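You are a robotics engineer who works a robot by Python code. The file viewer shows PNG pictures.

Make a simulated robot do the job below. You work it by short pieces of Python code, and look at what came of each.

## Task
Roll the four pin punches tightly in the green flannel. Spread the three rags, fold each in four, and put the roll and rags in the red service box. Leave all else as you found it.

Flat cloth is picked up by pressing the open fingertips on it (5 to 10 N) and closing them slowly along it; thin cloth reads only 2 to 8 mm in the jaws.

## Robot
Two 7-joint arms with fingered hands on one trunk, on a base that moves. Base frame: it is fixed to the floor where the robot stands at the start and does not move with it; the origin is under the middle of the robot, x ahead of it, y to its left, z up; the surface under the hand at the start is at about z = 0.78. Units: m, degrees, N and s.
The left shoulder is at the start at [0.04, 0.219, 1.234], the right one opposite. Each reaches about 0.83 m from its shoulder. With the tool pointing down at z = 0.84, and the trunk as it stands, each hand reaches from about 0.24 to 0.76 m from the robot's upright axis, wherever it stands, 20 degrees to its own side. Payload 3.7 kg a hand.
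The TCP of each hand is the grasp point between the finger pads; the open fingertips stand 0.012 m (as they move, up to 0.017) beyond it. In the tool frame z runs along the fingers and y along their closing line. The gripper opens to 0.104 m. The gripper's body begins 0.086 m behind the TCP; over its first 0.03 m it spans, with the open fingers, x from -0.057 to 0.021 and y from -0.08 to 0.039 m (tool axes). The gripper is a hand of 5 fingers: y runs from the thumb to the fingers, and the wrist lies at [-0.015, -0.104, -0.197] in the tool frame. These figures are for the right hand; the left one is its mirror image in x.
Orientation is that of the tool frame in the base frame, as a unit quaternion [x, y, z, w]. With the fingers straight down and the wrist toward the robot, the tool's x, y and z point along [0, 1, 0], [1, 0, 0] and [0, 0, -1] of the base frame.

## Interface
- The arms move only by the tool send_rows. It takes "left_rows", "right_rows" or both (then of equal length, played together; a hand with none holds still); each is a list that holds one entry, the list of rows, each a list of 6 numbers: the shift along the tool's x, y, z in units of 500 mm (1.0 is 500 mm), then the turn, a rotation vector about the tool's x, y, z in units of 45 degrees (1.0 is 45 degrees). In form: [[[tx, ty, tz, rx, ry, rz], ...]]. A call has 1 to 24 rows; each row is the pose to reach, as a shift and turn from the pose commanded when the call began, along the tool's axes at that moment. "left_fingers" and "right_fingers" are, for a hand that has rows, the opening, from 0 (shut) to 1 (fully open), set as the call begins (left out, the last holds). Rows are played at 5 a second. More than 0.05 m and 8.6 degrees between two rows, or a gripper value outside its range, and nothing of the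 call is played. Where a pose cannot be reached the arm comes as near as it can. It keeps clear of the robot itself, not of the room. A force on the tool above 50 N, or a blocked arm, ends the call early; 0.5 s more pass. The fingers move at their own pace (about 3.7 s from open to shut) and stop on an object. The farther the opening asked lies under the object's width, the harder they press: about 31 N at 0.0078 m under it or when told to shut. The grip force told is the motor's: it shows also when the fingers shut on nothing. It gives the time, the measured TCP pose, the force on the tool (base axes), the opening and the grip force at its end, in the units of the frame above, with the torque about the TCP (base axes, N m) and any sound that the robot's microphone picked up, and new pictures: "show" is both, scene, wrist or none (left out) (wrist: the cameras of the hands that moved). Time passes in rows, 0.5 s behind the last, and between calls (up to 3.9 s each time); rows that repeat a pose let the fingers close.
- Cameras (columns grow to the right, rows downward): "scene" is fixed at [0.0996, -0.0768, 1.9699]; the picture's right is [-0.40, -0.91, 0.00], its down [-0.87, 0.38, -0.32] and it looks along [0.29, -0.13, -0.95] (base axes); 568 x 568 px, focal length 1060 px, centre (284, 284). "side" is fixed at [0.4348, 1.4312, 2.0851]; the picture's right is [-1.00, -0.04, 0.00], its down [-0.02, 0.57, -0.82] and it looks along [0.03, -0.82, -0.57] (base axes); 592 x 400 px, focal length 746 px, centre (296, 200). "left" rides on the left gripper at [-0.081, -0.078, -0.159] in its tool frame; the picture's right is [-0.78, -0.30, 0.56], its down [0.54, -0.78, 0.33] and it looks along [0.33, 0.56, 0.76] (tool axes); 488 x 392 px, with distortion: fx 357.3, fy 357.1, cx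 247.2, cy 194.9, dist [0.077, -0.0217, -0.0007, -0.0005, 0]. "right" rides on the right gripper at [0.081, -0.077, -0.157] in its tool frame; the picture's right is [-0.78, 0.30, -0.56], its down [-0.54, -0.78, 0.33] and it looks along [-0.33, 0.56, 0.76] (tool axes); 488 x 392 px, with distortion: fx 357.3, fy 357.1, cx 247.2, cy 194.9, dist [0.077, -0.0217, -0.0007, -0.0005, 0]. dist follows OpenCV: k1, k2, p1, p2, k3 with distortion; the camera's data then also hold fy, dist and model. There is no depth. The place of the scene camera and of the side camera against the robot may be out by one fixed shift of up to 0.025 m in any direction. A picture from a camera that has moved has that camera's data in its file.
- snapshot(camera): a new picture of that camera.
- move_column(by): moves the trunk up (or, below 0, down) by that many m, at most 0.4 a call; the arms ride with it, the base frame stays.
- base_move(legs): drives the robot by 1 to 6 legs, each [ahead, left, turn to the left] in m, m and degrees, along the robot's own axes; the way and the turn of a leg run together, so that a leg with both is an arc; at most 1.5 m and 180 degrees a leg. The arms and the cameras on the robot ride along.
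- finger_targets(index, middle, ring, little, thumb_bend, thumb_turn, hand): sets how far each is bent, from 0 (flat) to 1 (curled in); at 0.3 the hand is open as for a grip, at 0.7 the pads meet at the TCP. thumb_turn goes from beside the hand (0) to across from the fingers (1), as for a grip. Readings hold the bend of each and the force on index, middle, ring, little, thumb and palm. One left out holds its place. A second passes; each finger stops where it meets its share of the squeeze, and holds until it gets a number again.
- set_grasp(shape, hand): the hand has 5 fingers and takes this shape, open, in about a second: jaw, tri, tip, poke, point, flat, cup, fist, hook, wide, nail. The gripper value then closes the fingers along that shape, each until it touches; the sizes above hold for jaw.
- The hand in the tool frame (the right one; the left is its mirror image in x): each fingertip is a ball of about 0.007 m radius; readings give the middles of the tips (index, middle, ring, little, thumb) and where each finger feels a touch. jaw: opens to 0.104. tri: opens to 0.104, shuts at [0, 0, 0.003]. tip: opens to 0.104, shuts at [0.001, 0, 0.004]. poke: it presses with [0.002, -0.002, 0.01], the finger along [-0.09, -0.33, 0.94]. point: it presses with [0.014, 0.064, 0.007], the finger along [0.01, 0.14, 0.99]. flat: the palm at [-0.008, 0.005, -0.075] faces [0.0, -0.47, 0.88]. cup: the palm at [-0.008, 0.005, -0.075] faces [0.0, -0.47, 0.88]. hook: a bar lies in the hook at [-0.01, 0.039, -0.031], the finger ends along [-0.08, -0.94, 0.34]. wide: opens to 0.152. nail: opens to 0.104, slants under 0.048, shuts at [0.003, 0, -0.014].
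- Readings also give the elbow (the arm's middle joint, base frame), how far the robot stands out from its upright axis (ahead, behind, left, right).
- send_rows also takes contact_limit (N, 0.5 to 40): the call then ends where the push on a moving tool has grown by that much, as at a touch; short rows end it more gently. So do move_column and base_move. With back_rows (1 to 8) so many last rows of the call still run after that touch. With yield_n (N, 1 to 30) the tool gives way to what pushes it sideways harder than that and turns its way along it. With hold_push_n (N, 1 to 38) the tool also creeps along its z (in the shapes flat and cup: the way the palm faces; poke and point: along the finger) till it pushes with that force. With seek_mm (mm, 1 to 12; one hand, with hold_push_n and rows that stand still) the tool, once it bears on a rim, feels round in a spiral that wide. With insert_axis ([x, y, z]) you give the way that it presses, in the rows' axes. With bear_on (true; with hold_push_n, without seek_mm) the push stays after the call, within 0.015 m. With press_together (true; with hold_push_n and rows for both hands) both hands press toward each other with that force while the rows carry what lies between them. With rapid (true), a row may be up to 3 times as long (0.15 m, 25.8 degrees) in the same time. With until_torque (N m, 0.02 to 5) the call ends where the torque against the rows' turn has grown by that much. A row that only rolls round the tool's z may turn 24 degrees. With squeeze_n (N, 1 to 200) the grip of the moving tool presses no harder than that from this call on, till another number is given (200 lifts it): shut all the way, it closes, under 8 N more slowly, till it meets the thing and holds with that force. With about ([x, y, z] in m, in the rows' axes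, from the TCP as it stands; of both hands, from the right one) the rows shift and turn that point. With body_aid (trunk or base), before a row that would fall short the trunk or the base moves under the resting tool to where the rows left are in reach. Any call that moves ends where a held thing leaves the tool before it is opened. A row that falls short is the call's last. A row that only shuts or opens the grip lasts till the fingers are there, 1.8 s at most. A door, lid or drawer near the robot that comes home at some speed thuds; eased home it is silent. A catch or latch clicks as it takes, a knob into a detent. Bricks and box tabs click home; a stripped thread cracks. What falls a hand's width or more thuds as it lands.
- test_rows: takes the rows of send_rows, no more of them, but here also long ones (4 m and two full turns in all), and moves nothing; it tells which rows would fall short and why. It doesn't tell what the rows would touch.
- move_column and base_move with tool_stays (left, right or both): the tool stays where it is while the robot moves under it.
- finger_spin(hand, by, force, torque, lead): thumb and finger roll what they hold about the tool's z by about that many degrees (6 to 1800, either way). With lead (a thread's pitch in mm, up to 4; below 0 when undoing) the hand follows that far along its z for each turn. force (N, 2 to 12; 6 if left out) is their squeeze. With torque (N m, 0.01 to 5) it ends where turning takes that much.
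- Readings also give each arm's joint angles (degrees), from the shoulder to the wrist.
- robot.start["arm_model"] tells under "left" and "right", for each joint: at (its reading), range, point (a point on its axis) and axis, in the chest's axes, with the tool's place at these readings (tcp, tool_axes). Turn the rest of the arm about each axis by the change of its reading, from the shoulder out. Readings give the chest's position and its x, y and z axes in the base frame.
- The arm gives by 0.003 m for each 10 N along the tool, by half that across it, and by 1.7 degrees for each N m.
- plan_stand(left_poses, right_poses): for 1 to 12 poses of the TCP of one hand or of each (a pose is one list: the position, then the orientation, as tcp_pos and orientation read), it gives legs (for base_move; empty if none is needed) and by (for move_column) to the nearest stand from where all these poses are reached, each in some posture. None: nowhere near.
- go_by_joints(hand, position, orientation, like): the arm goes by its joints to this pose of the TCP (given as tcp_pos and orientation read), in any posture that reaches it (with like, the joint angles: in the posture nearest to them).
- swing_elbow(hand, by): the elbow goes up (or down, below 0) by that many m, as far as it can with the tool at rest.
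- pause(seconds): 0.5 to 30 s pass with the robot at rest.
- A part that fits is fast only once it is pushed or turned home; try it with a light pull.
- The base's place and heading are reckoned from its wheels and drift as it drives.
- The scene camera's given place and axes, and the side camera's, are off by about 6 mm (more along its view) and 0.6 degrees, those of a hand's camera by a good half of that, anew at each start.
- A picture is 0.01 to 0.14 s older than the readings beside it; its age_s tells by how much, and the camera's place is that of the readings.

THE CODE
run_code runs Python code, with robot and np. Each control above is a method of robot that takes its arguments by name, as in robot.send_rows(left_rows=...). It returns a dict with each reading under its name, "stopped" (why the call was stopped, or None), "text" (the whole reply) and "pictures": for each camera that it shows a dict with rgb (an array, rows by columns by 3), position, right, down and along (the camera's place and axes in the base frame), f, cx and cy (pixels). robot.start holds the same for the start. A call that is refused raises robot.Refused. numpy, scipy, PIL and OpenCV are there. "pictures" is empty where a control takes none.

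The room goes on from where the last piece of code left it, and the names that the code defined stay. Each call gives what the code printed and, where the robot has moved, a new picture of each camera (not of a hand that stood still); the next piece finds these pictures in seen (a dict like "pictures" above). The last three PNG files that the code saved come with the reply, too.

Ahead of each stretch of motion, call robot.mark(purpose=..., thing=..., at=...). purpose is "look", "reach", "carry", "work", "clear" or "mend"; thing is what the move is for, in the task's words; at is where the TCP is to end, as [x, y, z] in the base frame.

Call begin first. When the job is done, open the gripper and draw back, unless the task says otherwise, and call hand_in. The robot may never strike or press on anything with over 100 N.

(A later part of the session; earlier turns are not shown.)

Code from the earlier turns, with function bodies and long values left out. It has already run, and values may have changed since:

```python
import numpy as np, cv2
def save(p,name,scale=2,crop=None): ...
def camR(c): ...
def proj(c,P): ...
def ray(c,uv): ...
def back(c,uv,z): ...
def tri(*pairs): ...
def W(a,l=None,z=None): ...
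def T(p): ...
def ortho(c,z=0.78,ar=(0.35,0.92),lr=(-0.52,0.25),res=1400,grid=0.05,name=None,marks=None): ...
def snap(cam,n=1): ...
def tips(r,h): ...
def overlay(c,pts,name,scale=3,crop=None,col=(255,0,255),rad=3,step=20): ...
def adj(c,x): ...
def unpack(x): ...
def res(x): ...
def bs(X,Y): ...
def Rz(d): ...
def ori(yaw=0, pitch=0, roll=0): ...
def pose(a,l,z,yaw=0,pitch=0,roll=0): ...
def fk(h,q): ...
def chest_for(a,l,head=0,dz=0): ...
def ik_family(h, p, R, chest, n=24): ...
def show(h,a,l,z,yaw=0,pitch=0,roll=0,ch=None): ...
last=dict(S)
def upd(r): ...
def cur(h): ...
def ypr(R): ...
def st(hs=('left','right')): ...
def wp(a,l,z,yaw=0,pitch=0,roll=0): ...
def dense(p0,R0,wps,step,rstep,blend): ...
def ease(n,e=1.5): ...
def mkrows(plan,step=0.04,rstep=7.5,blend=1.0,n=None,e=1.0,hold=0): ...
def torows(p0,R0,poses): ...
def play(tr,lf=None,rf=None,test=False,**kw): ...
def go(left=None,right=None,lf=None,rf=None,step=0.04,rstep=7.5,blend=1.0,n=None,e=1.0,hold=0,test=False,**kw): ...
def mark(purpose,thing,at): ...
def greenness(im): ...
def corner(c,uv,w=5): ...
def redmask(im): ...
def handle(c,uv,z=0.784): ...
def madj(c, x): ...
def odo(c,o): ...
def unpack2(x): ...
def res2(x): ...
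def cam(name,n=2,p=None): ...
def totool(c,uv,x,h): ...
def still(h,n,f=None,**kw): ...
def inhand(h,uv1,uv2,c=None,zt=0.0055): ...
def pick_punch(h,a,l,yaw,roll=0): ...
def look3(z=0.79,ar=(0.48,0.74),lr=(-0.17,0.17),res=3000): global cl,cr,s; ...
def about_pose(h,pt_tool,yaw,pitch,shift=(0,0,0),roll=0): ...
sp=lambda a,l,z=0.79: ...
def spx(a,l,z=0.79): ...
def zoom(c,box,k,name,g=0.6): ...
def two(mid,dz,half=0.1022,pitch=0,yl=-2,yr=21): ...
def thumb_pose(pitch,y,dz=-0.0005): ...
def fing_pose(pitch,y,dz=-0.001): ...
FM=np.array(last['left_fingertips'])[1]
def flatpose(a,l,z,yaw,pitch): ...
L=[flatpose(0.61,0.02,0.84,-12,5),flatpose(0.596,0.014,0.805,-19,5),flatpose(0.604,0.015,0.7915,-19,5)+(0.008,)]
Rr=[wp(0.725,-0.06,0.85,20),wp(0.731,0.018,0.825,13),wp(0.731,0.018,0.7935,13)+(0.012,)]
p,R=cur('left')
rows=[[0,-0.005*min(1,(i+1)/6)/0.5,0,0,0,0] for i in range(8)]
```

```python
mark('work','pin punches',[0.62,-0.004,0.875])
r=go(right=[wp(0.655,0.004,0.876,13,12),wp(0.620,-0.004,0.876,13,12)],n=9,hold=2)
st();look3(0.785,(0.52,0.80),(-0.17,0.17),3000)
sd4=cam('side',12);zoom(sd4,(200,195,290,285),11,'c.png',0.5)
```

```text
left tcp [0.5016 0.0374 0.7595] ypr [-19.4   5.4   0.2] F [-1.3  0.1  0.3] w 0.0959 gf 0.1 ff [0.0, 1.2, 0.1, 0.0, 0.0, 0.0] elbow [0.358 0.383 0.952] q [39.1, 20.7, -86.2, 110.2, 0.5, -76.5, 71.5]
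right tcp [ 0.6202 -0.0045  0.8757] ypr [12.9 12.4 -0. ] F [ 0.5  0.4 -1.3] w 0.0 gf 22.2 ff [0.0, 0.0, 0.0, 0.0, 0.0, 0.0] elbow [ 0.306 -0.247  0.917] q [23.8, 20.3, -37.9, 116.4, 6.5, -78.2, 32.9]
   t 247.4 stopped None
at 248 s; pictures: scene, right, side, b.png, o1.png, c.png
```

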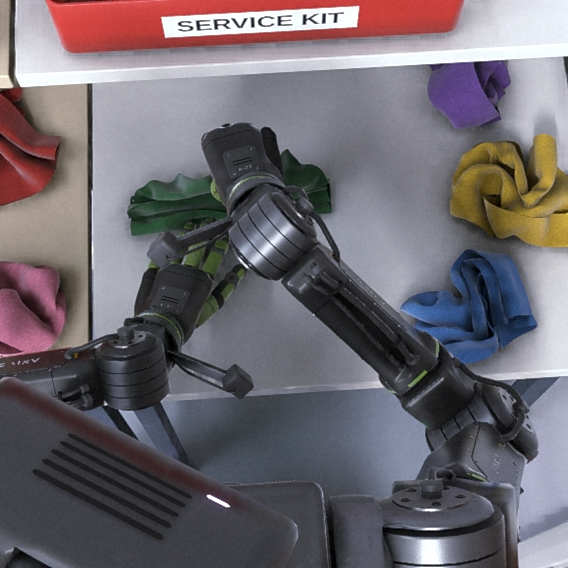

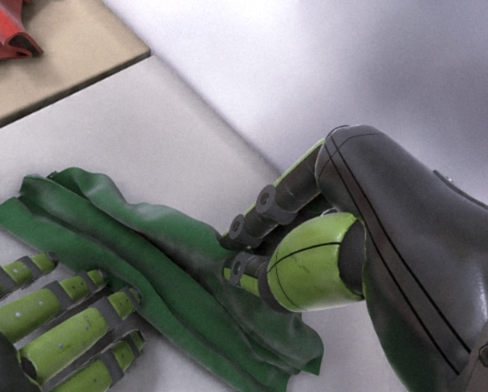

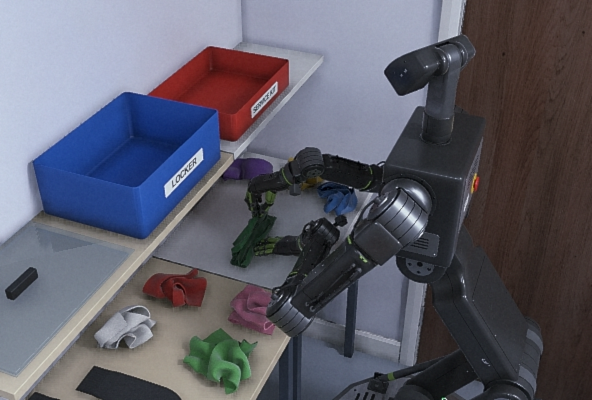

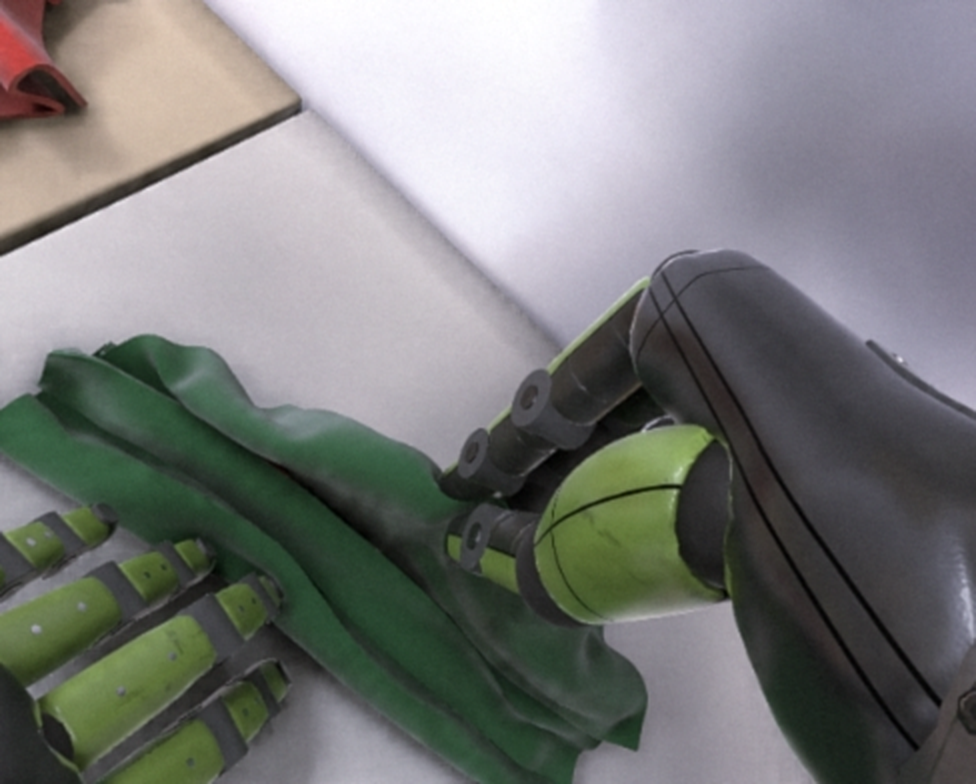

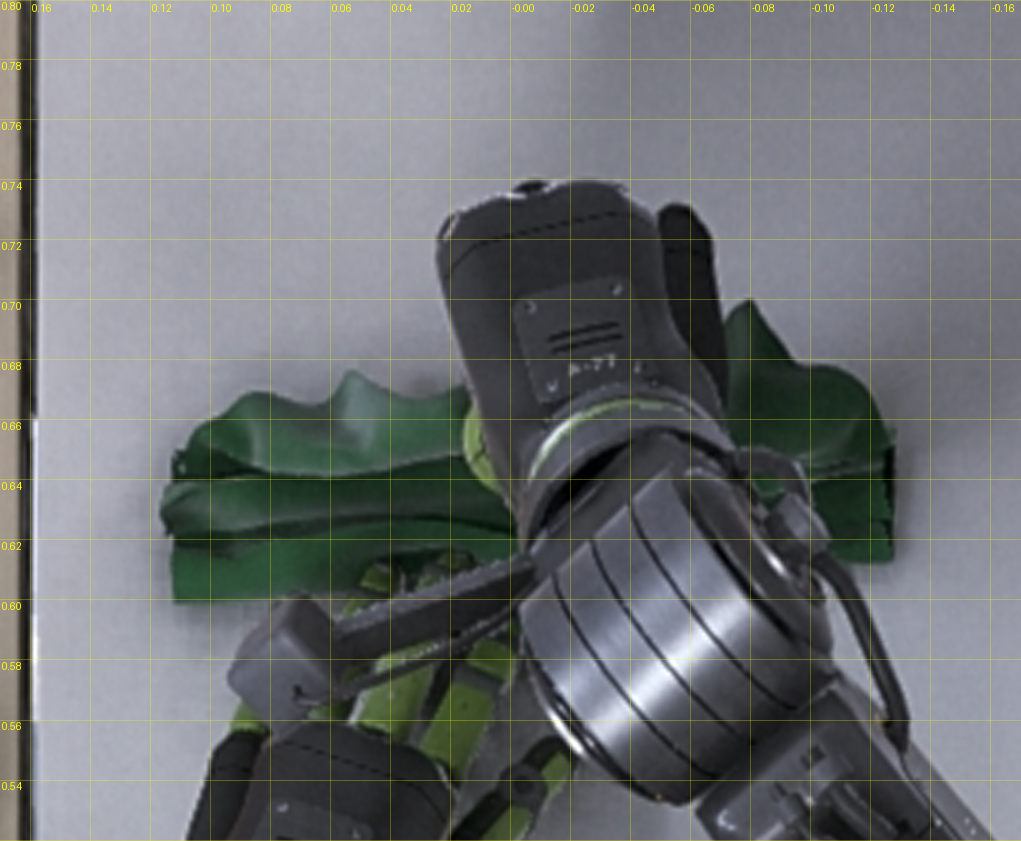

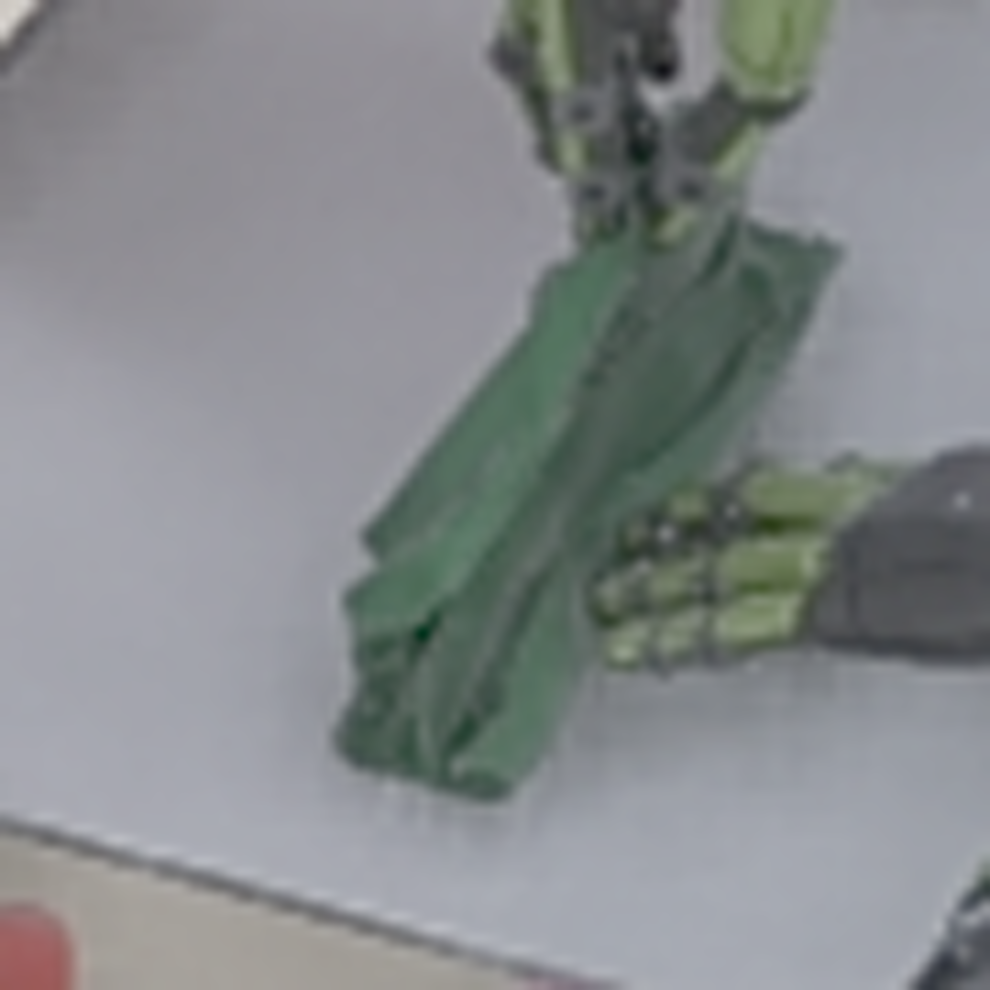

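```python
mark('work','pin punches',[0.588,0.006,0.859])
r=go(right=[wp(0.603,0.002,0.870,9,10),wp(0.586,0.006,0.859,5,6)],n=6,hold=2)
st();look3(0.785,(0.52,0.80),(-0.17,0.17),3000)
sd4=cam('side',12);zoom(sd4,(200,195,290,285),11,'c.png',0.5)
```

```text
left tcp [0.5018 0.0375 0.7601] ypr [-19.4   5.7   0.3] F [-1.3 -0.   1.9] w 0.0959 gf 0.0 ff [0.0, 3.1, 0.1, 0.0, 0.0, 0.1] elbow [0.358 0.384 0.952] q [39.1, 20.8, -86.2, 110.3, 0.1, -76.5, 71.6]
right tcp [0.586  0.0059 0.8591] ypr [ 5.3  5.8 -0.3] F [ 0.9  0.4 -1.1] w 0.0 gf 22.0 ff [0.1, 0.0, 0.1, 0.1, 0.0, 0.1] elbow [ 0.299 -0.219  0.906] q [22.0, 15.1, -40.4, 117.7, -0.3, -90.1, 38.7]
   t 250.0 stopped None
at 250 s; pictures: scene, right, side, b.png, o1.png, c.png
```

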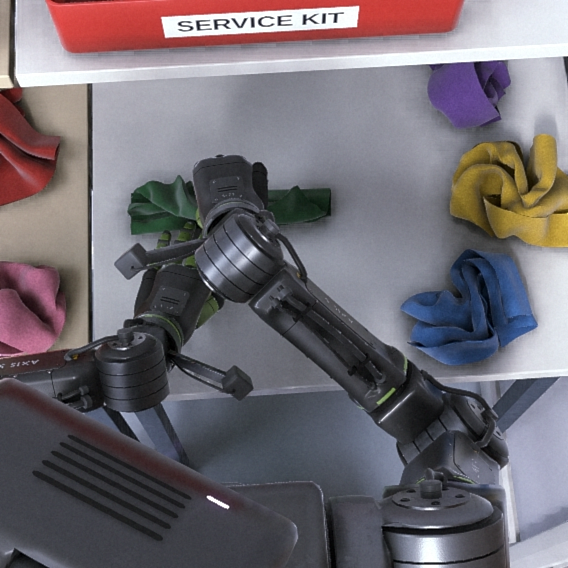

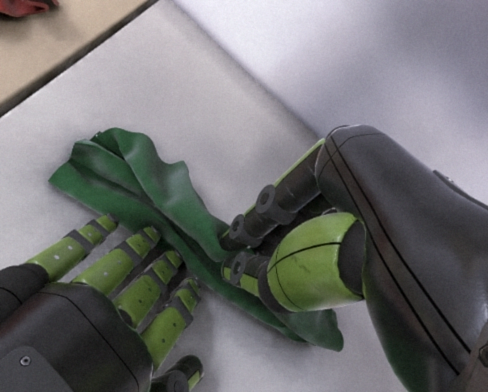

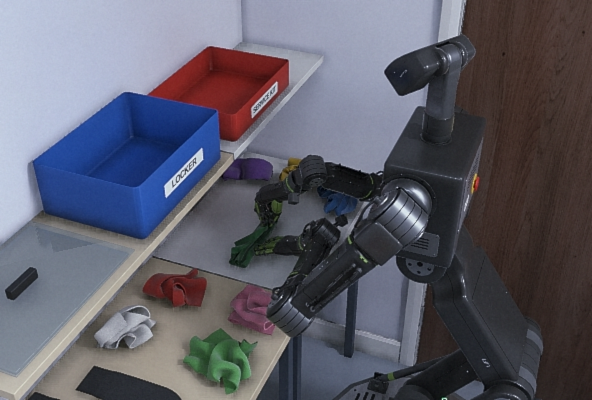

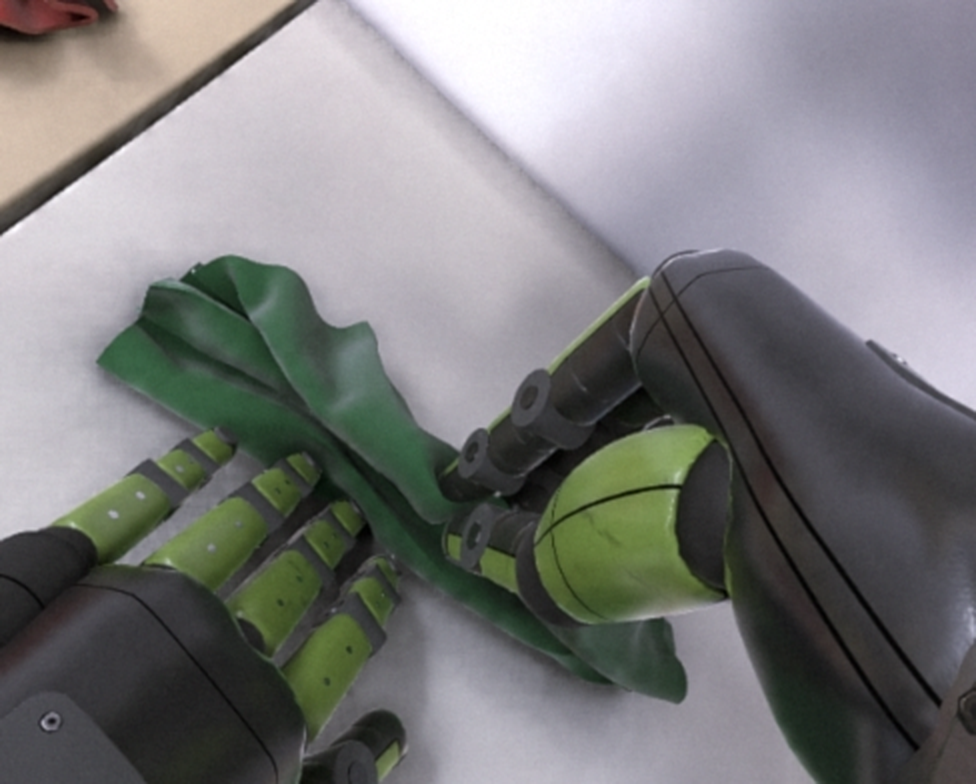

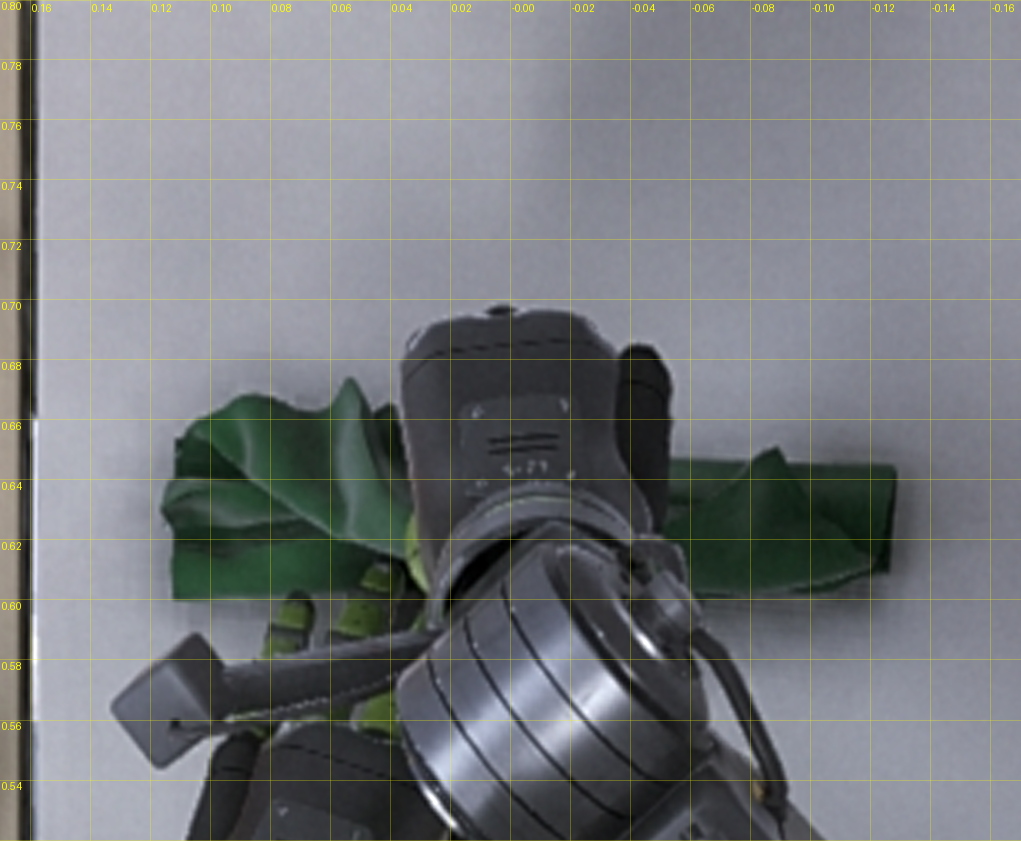

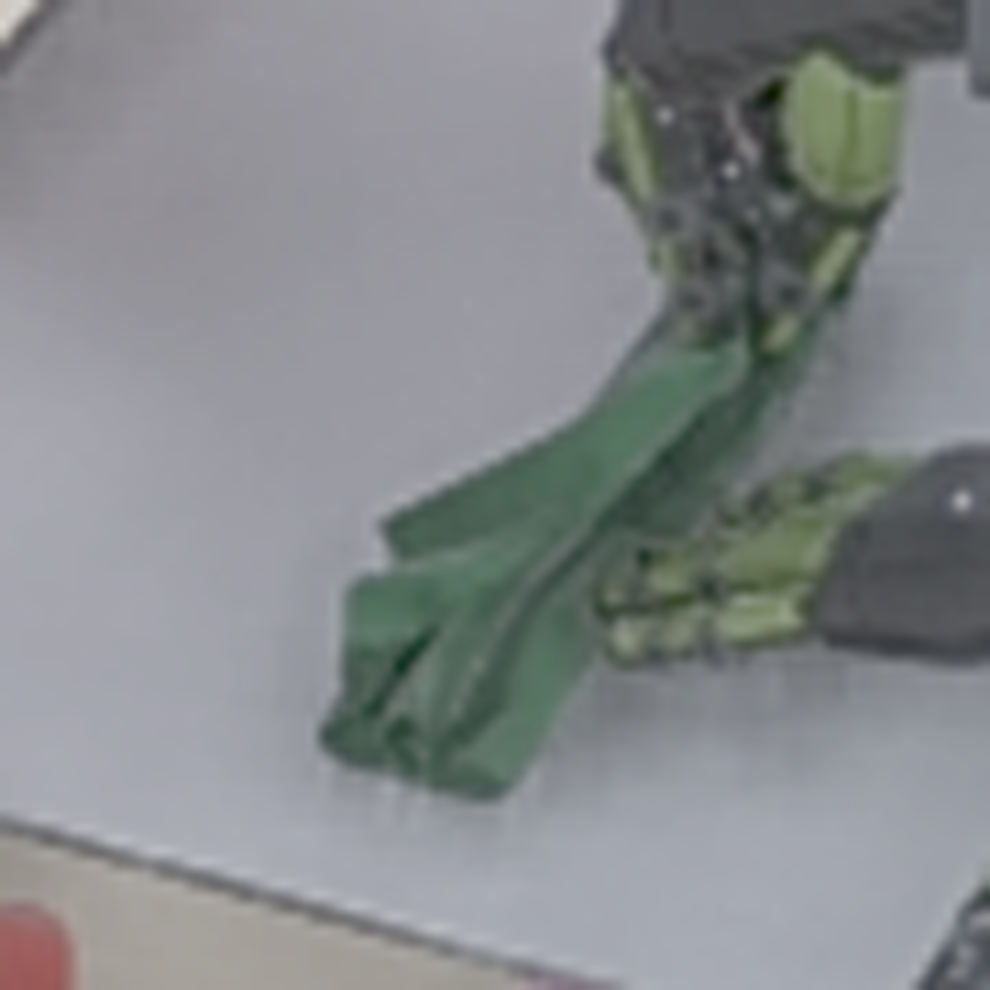

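```python
mark('work','green flannel',[0.735,0.012,0.795])
Rr=[wp(0.615,0.006,0.871,5,8),wp(0.648,0.007,0.873,4,10),wp(0.695,0.009,0.856,4,14),wp(0.728,0.011,0.822,4,15),wp(0.733,0.012,0.7945,4,8)]
r=go(right=Rr,n=14);st()
L=[flatpose(0.592,0.017,0.795,-19,5)+(0.008,),flatpose(0.60,0.05,0.85,-15,3),flatpose(0.66,0.11,0.885,-10,0)]
mark('clear','pin punches',[0.56,0.12,0.865])
r=go(left=L,step=0.03);st()
look3(0.785,(0.52,0.80),(-0.17,0.17),3000)
sd4=cam('side',12);zoom(sd4,(195,195,285,285),11,'c.png',0.5)
```

```text
left tcp [0.5018 0.0376 0.7595] ypr [-19.2   5.3   0.2] F [-0.1 -0.1  0. ] w 0.0959 gf 0.1 ff [0.0, 0.0, 0.0, 0.0, 0.0, 0.0] elbow [0.358 0.383 0.952] q [39.2, 20.7, -86.1, 110.4, 0.6, -76.8, 71.4]
right tcp [0.7326 0.012  0.7949] ypr [3.7 8.2 0.2] F [-0.1  0.3 -0.1] w 0.0 gf 22.0 ff [0.0, 0.0, 0.0, 0.0, 0.0, 0.0] elbow [ 0.37  -0.19   0.943] q [36.8, 9.8, -43.0, 78.0, 3.6, -63.4, 40.0]
   t 253.3 stopped None
left tcp [0.5557 0.1175 0.8676] ypr [-10.1  -0.   -0.3] F [-0.1  0.1 -0.1] w 0.0959 gf 0.1 ff [0.1, 0.0, 0.1, 0.0, 0.0, 0.1] elbow [0.387 0.431 1.009] q [50.0, 29.8, -71.2, 120.0, 23.9, -89.0, 66.3]
right tcp [0.7324 0.0125 0.7946] ypr [3.7 8.2 0.2] F [-0.3  0.4 -0.2] w 0.0 gf 21.7 ff [0.1, 0.1, 0.1, 0.0, 0.0, 0.0] elbow [ 0.369 -0.19   0.943] q [36.7, 9.9, -43.0, 78.1, 3.5, -63.4, 40.1]
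   t 255.5 stopped None
at 258 s; pictures: scene, right, left, side, b.png, o1.png, c.png
```

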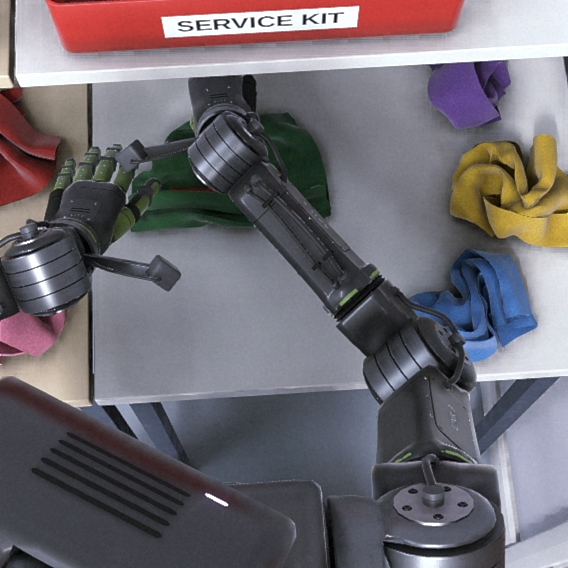

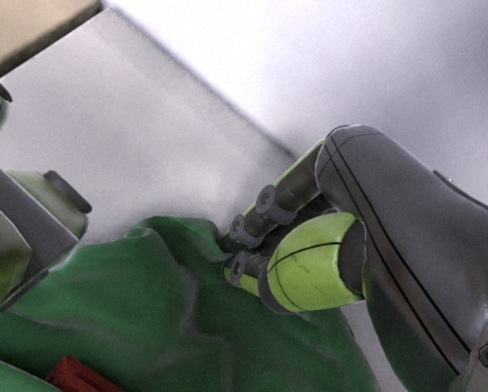

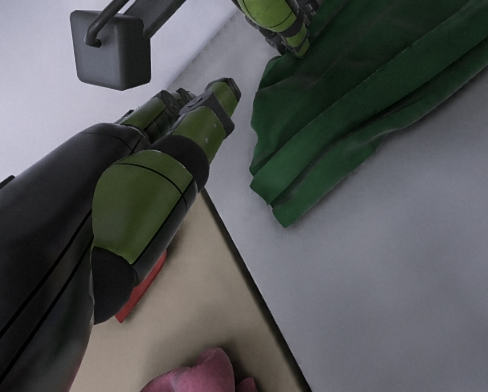

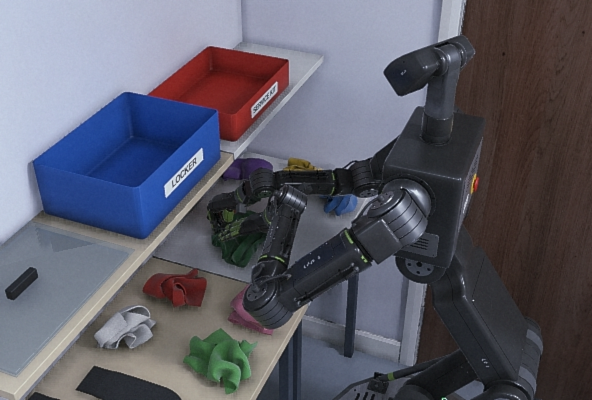

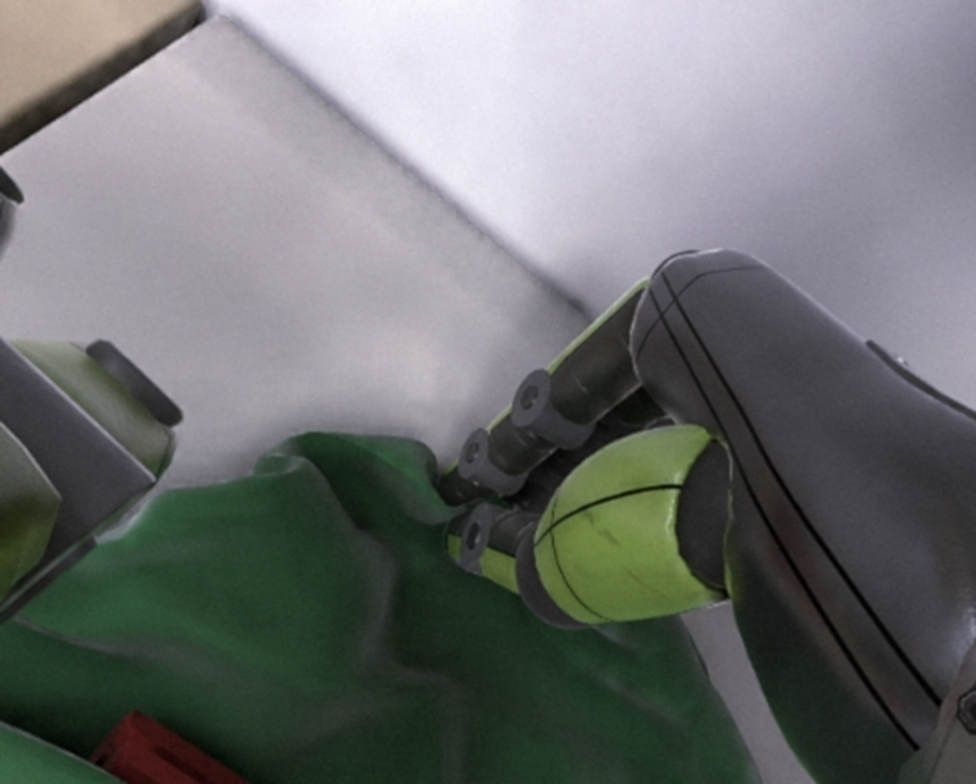

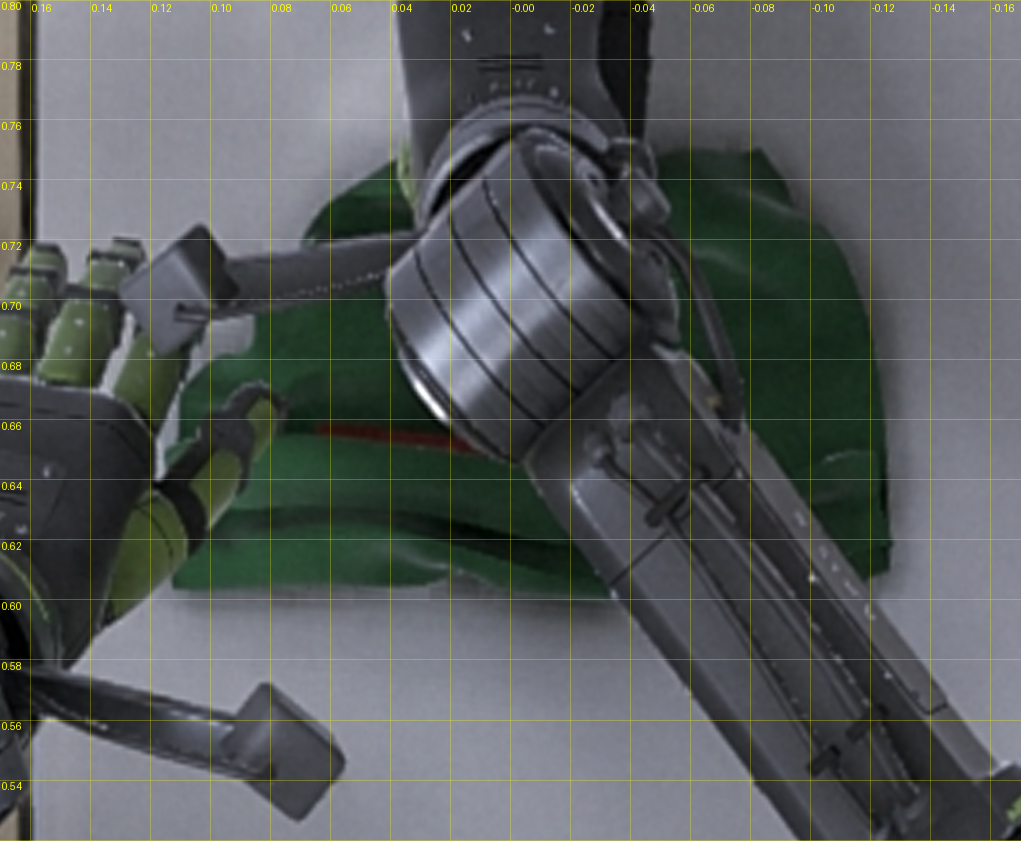

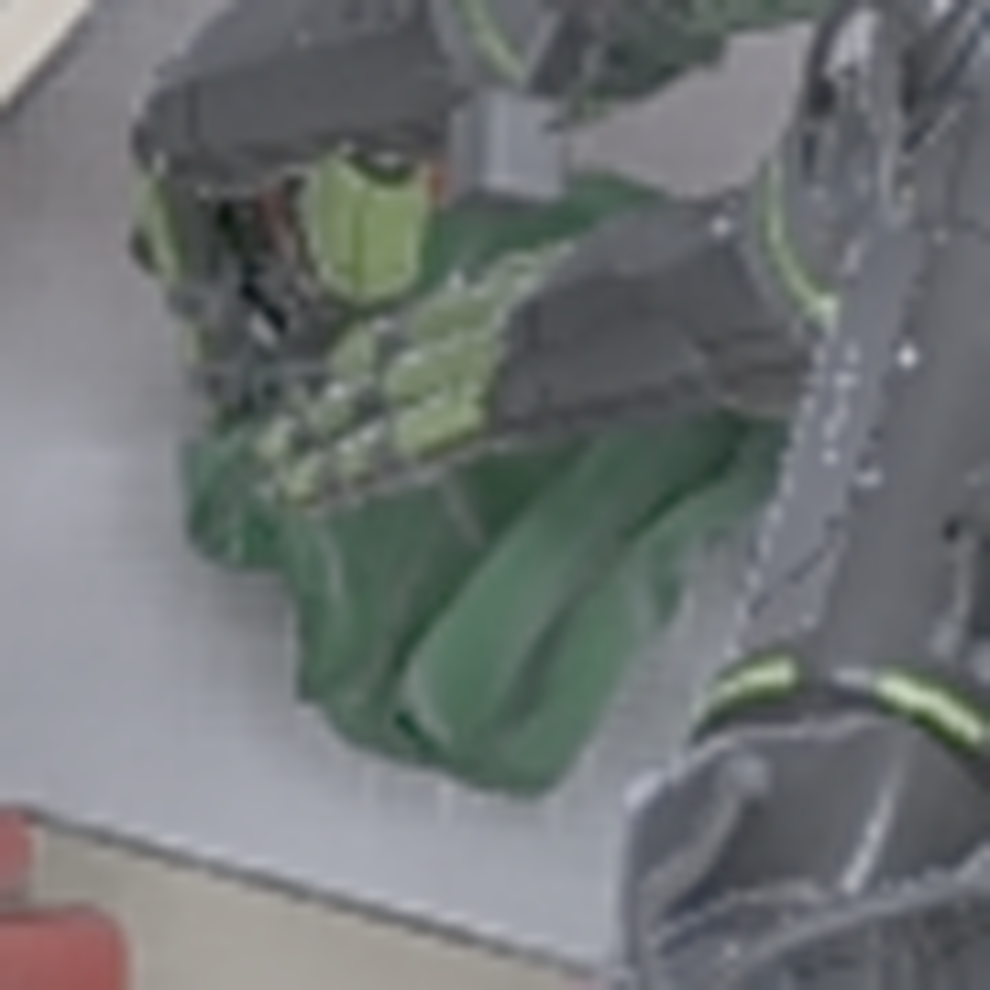

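```python
cr4=cam('right',8);s4=cam('scene',8);cl4=cam('left',8)
zoom(cr4,(0,300,200,392),6,'b.png',0.5);zoom(s4,(130,160,260,240),9,'o1.png',0.55);zoom(cl4,(230,0,488,240),4,'c.png',0.5)
uv=proj(s4,np.array([W(0.659,0.065,0.785)]))[0];print(uv)
for q in [(66,356),(47,380),(122,390)]:
    print(q,[T(back(cr4,q,z)).round(4) for z in (0.787,0.792,0.803)])
p,e=tri((s4,uv),(cr4,(66,357)));print(T(p),e)
```

```text
[169.2781 186.642 ]
(66, 356) [array([0.6558, 0.0626, 0.787 ]), array([0.6547, 0.0634, 0.792 ]), array([0.6523, 0.065 , 0.803 ])]
(47, 380) [array([0.6471, 0.0639, 0.787 ]), array([0.6463, 0.0645, 0.792 ]), array([0.6445, 0.0661, 0.803 ])]
(122, 390) [array([0.6536, 0.0378, 0.787 ]), array([0.6525, 0.0394, 0.792 ]), array([0.6503, 0.0427, 0.803 ])]
[0.6533 0.0639 0.7974] [6.077630762779212e-05, 6.0776307627752186e-05]
at 258 s; pictures: b.png, o1.png, c.png
```

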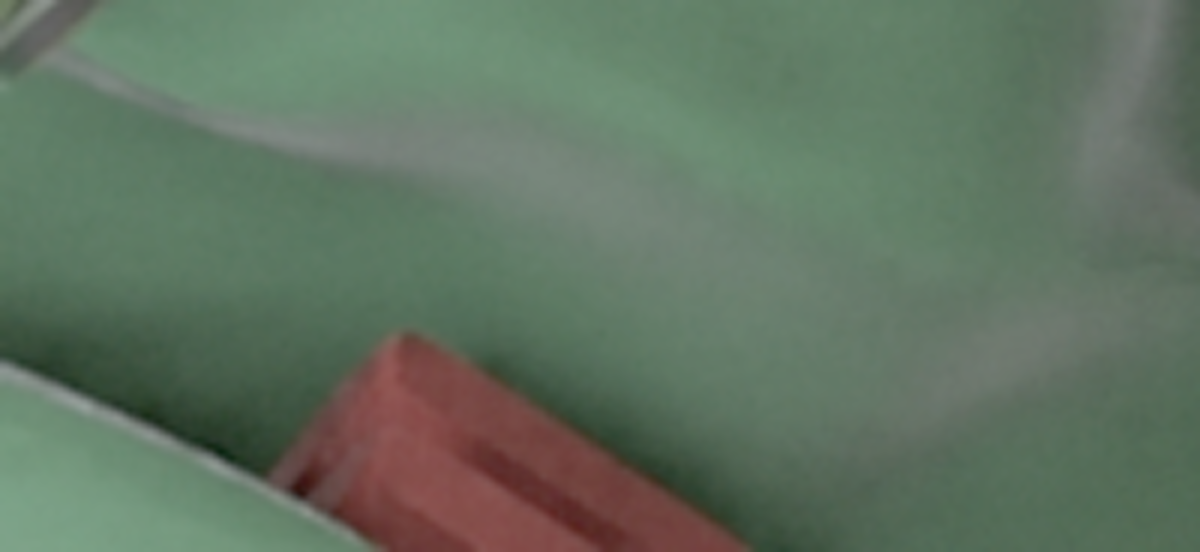

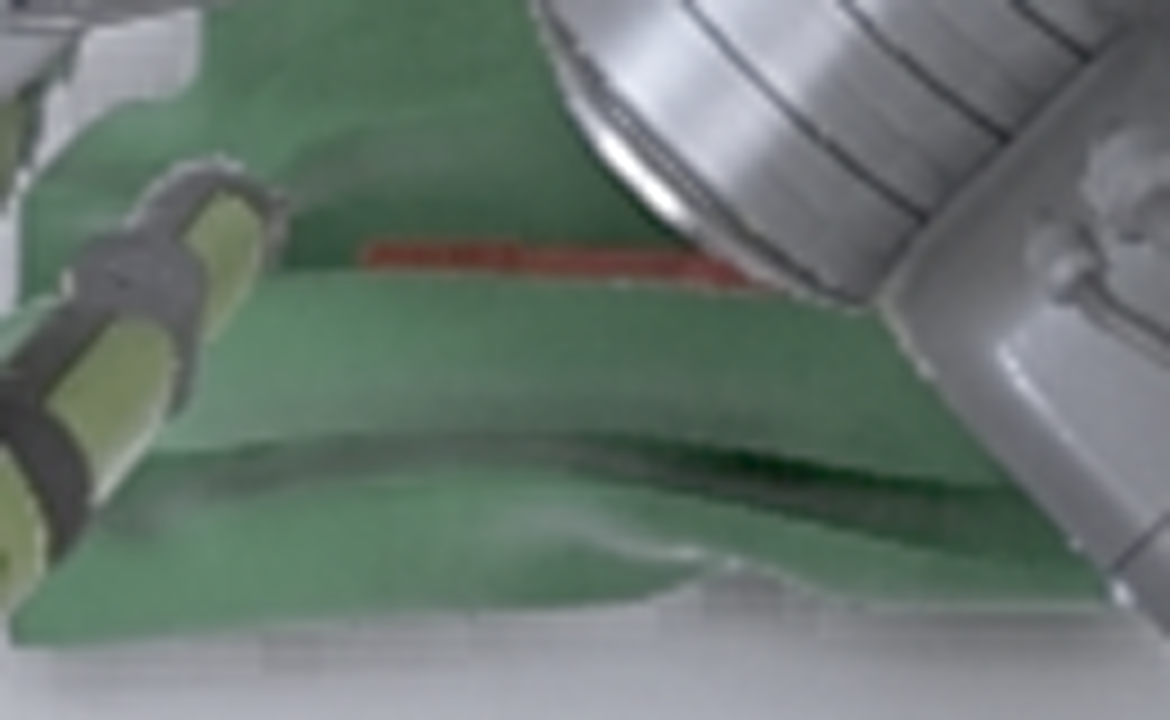

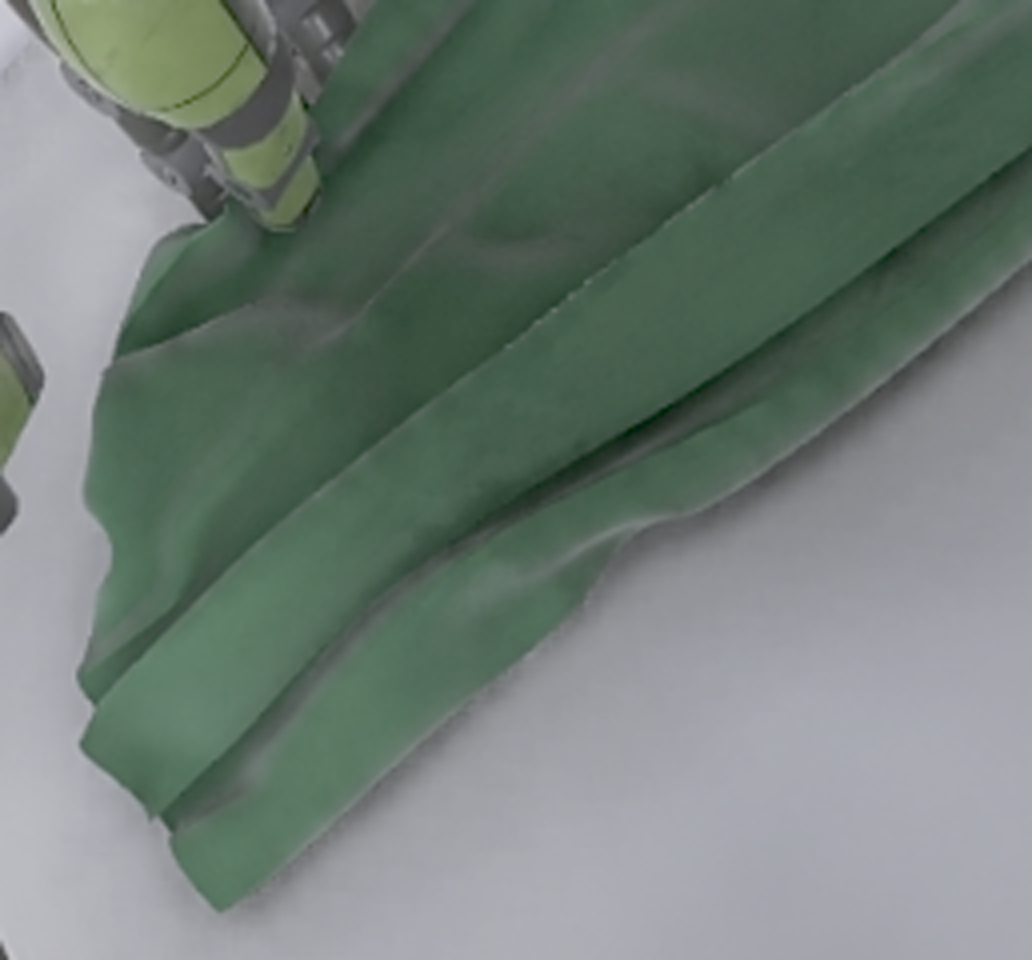

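```python
mark('reach','green flannel',[0.64,0.19,0.87])
r=go(left=wp(0.60,0.21,0.88,-30,0),step=0.04)
r=upd(robot.set_grasp(shape='jaw',hand='left'))
mark('work','green flannel',[0.575,0.005,0.797])
Rr=[wp(0.724,0.011,0.824,3,8),wp(0.695,0.009,0.856,2,6),wp(0.650,0.007,0.8735,1,3),wp(0.615,0.005,0.870,0,0),wp(0.592,0.005,0.856,0,-4),wp(0.577,0.005,0.828,0,-8),wp(0.576,0.005,0.800,0,-10)]
go(right=Rr,test=True)
r=go(right=Rr,n=18);st()
look3(0.785,(0.50,0.76),(-0.17,0.17),3000)
sd4=cam('side',12);zoom(sd4,(205,195,295,285),11,'b.png',0.5)
```

```text
['every row is in reach', 'right fingertips at the last pose, as now bent (base frame): [[0.546, -0.19, 0.796], [0.54, -0.207, 0.796], [0.532, -0.222, 0.799], [0.531, -0.238, 0.812], [0.534, -0.195, 0.799]]']
left tcp [0.5994 0.2097 0.88  ] ypr [-29.7   0.1   0.1] F [-0.1 -0.3  0.1] w 0.0957 gf 0.1 ff [0.0, 0.0, 0.0, 0.0, 0.1, 0.0] elbow [0.35  0.517 1.064] q [54.4, 49.0, -67.2, 114.6, 47.3, -62.7, 34.1]
right tcp [0.5763 0.0041 0.8005] ypr [  0.3 -10.2   0. ] F [ 0.6  0.3 -0.2] w 0.0 gf 22.1 ff [0.0, 0.0, 0.0, 0.0, 0.0, 0.1] elbow [ 0.317 -0.213  0.913] q [25.7, 14.0, -41.6, 105.1, 9.7, -94.6, 43.5]
   t 264.6 stopped None
at 271 s; pictures: scene, right, left, side, c.png, o1.png, b.png
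```

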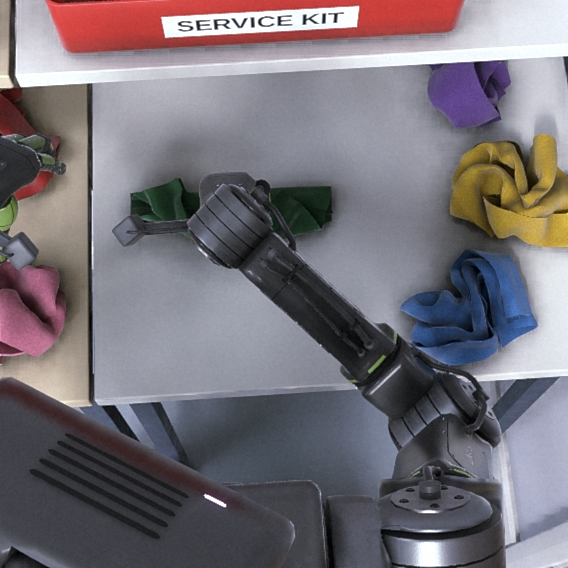

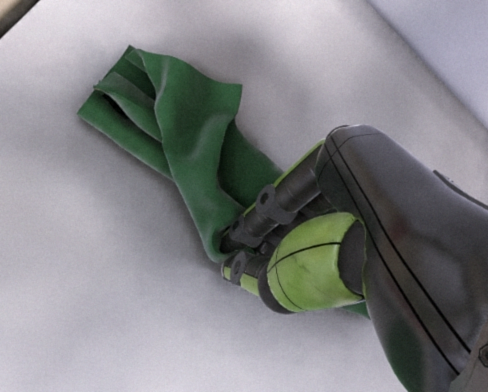

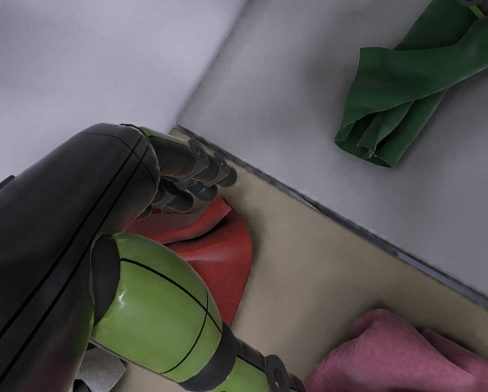

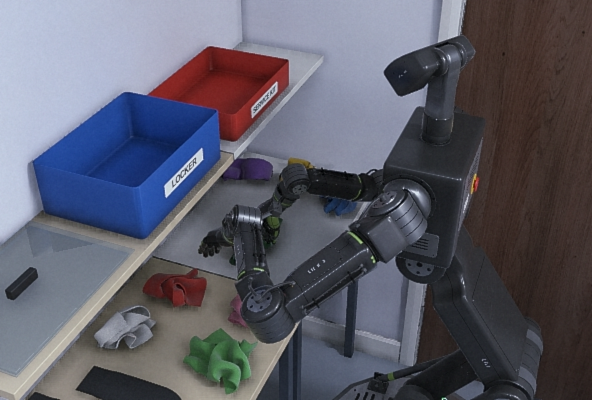

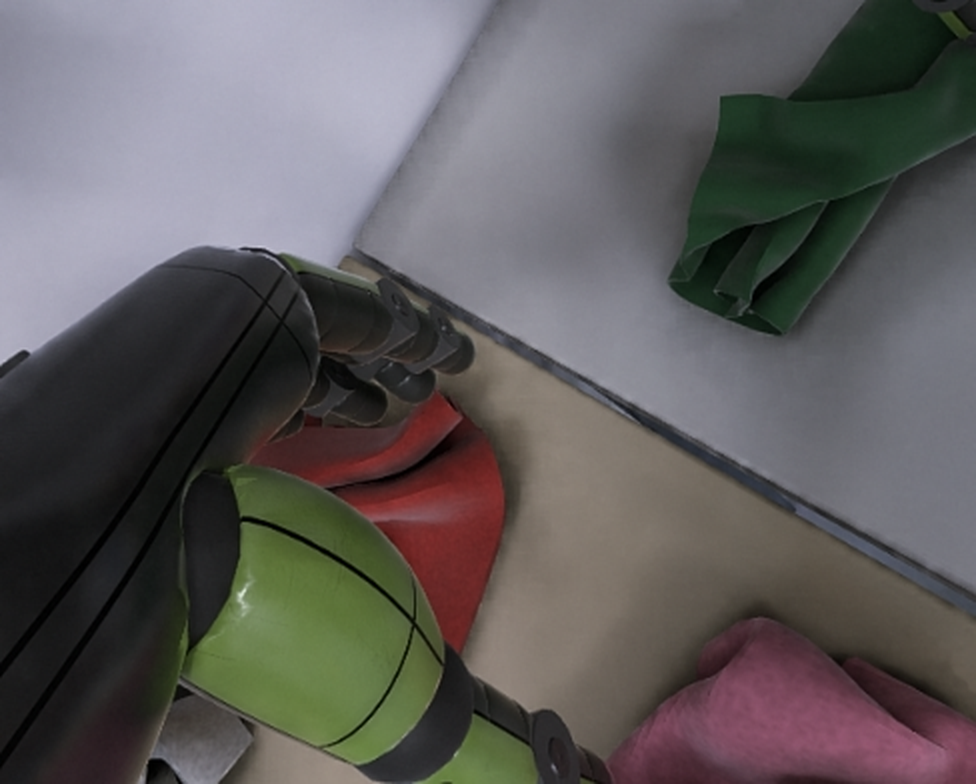

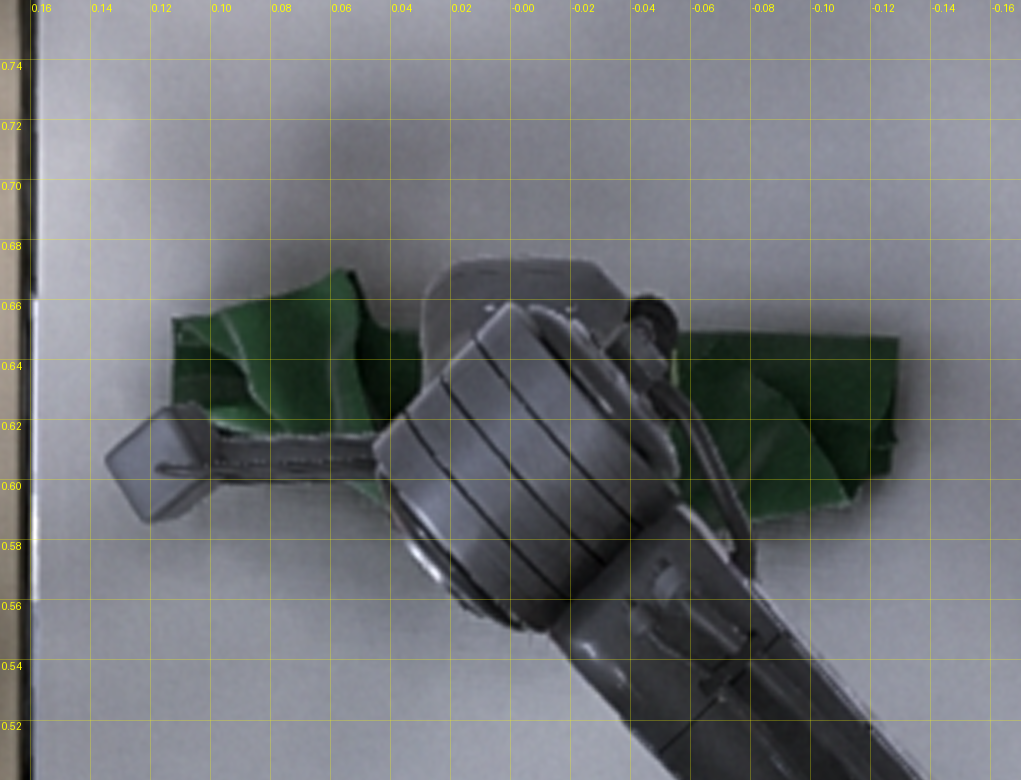

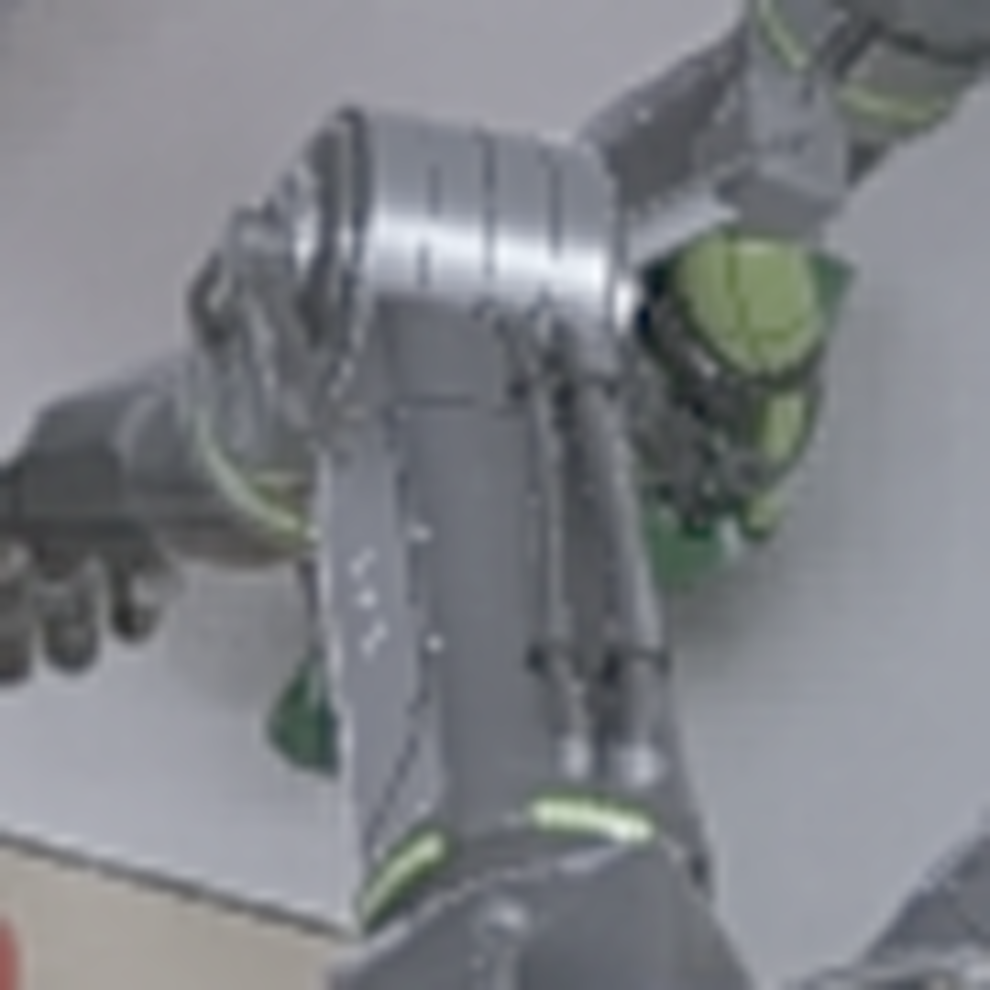

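```python
cr4=cam('right',8);s4=cam('scene',8);cl4=cam('left',8)
overlay(cr4,None,'b.png',4,crop=(60,30,330,290));overlay(cl4,None,'c.png',6,crop=(320,0,488,180));zoom(s4,(120,160,345,250),5,'o1.png',0.55)
for a,b in [((241.5,85),(360.5,48)),((130,45),(335,141)),((78,113),(393,166)),((177,183),(446,89))]:
    p,e=tri((cr4,a),(cl4,b));print(T(p).round(4),np.round(e,4))
```

```text
[0.644  0.0539 0.8315] [0.002 0.002]
[0.6457 0.1091 0.7957] [0.0013 0.0013]
[0.5982 0.1093 0.7907] [0.0008 0.0008]
[0.5918 0.0526 0.8005] [0.0012 0.0012]
at 278 s; pictures: b.png, c.png, o1.png
```

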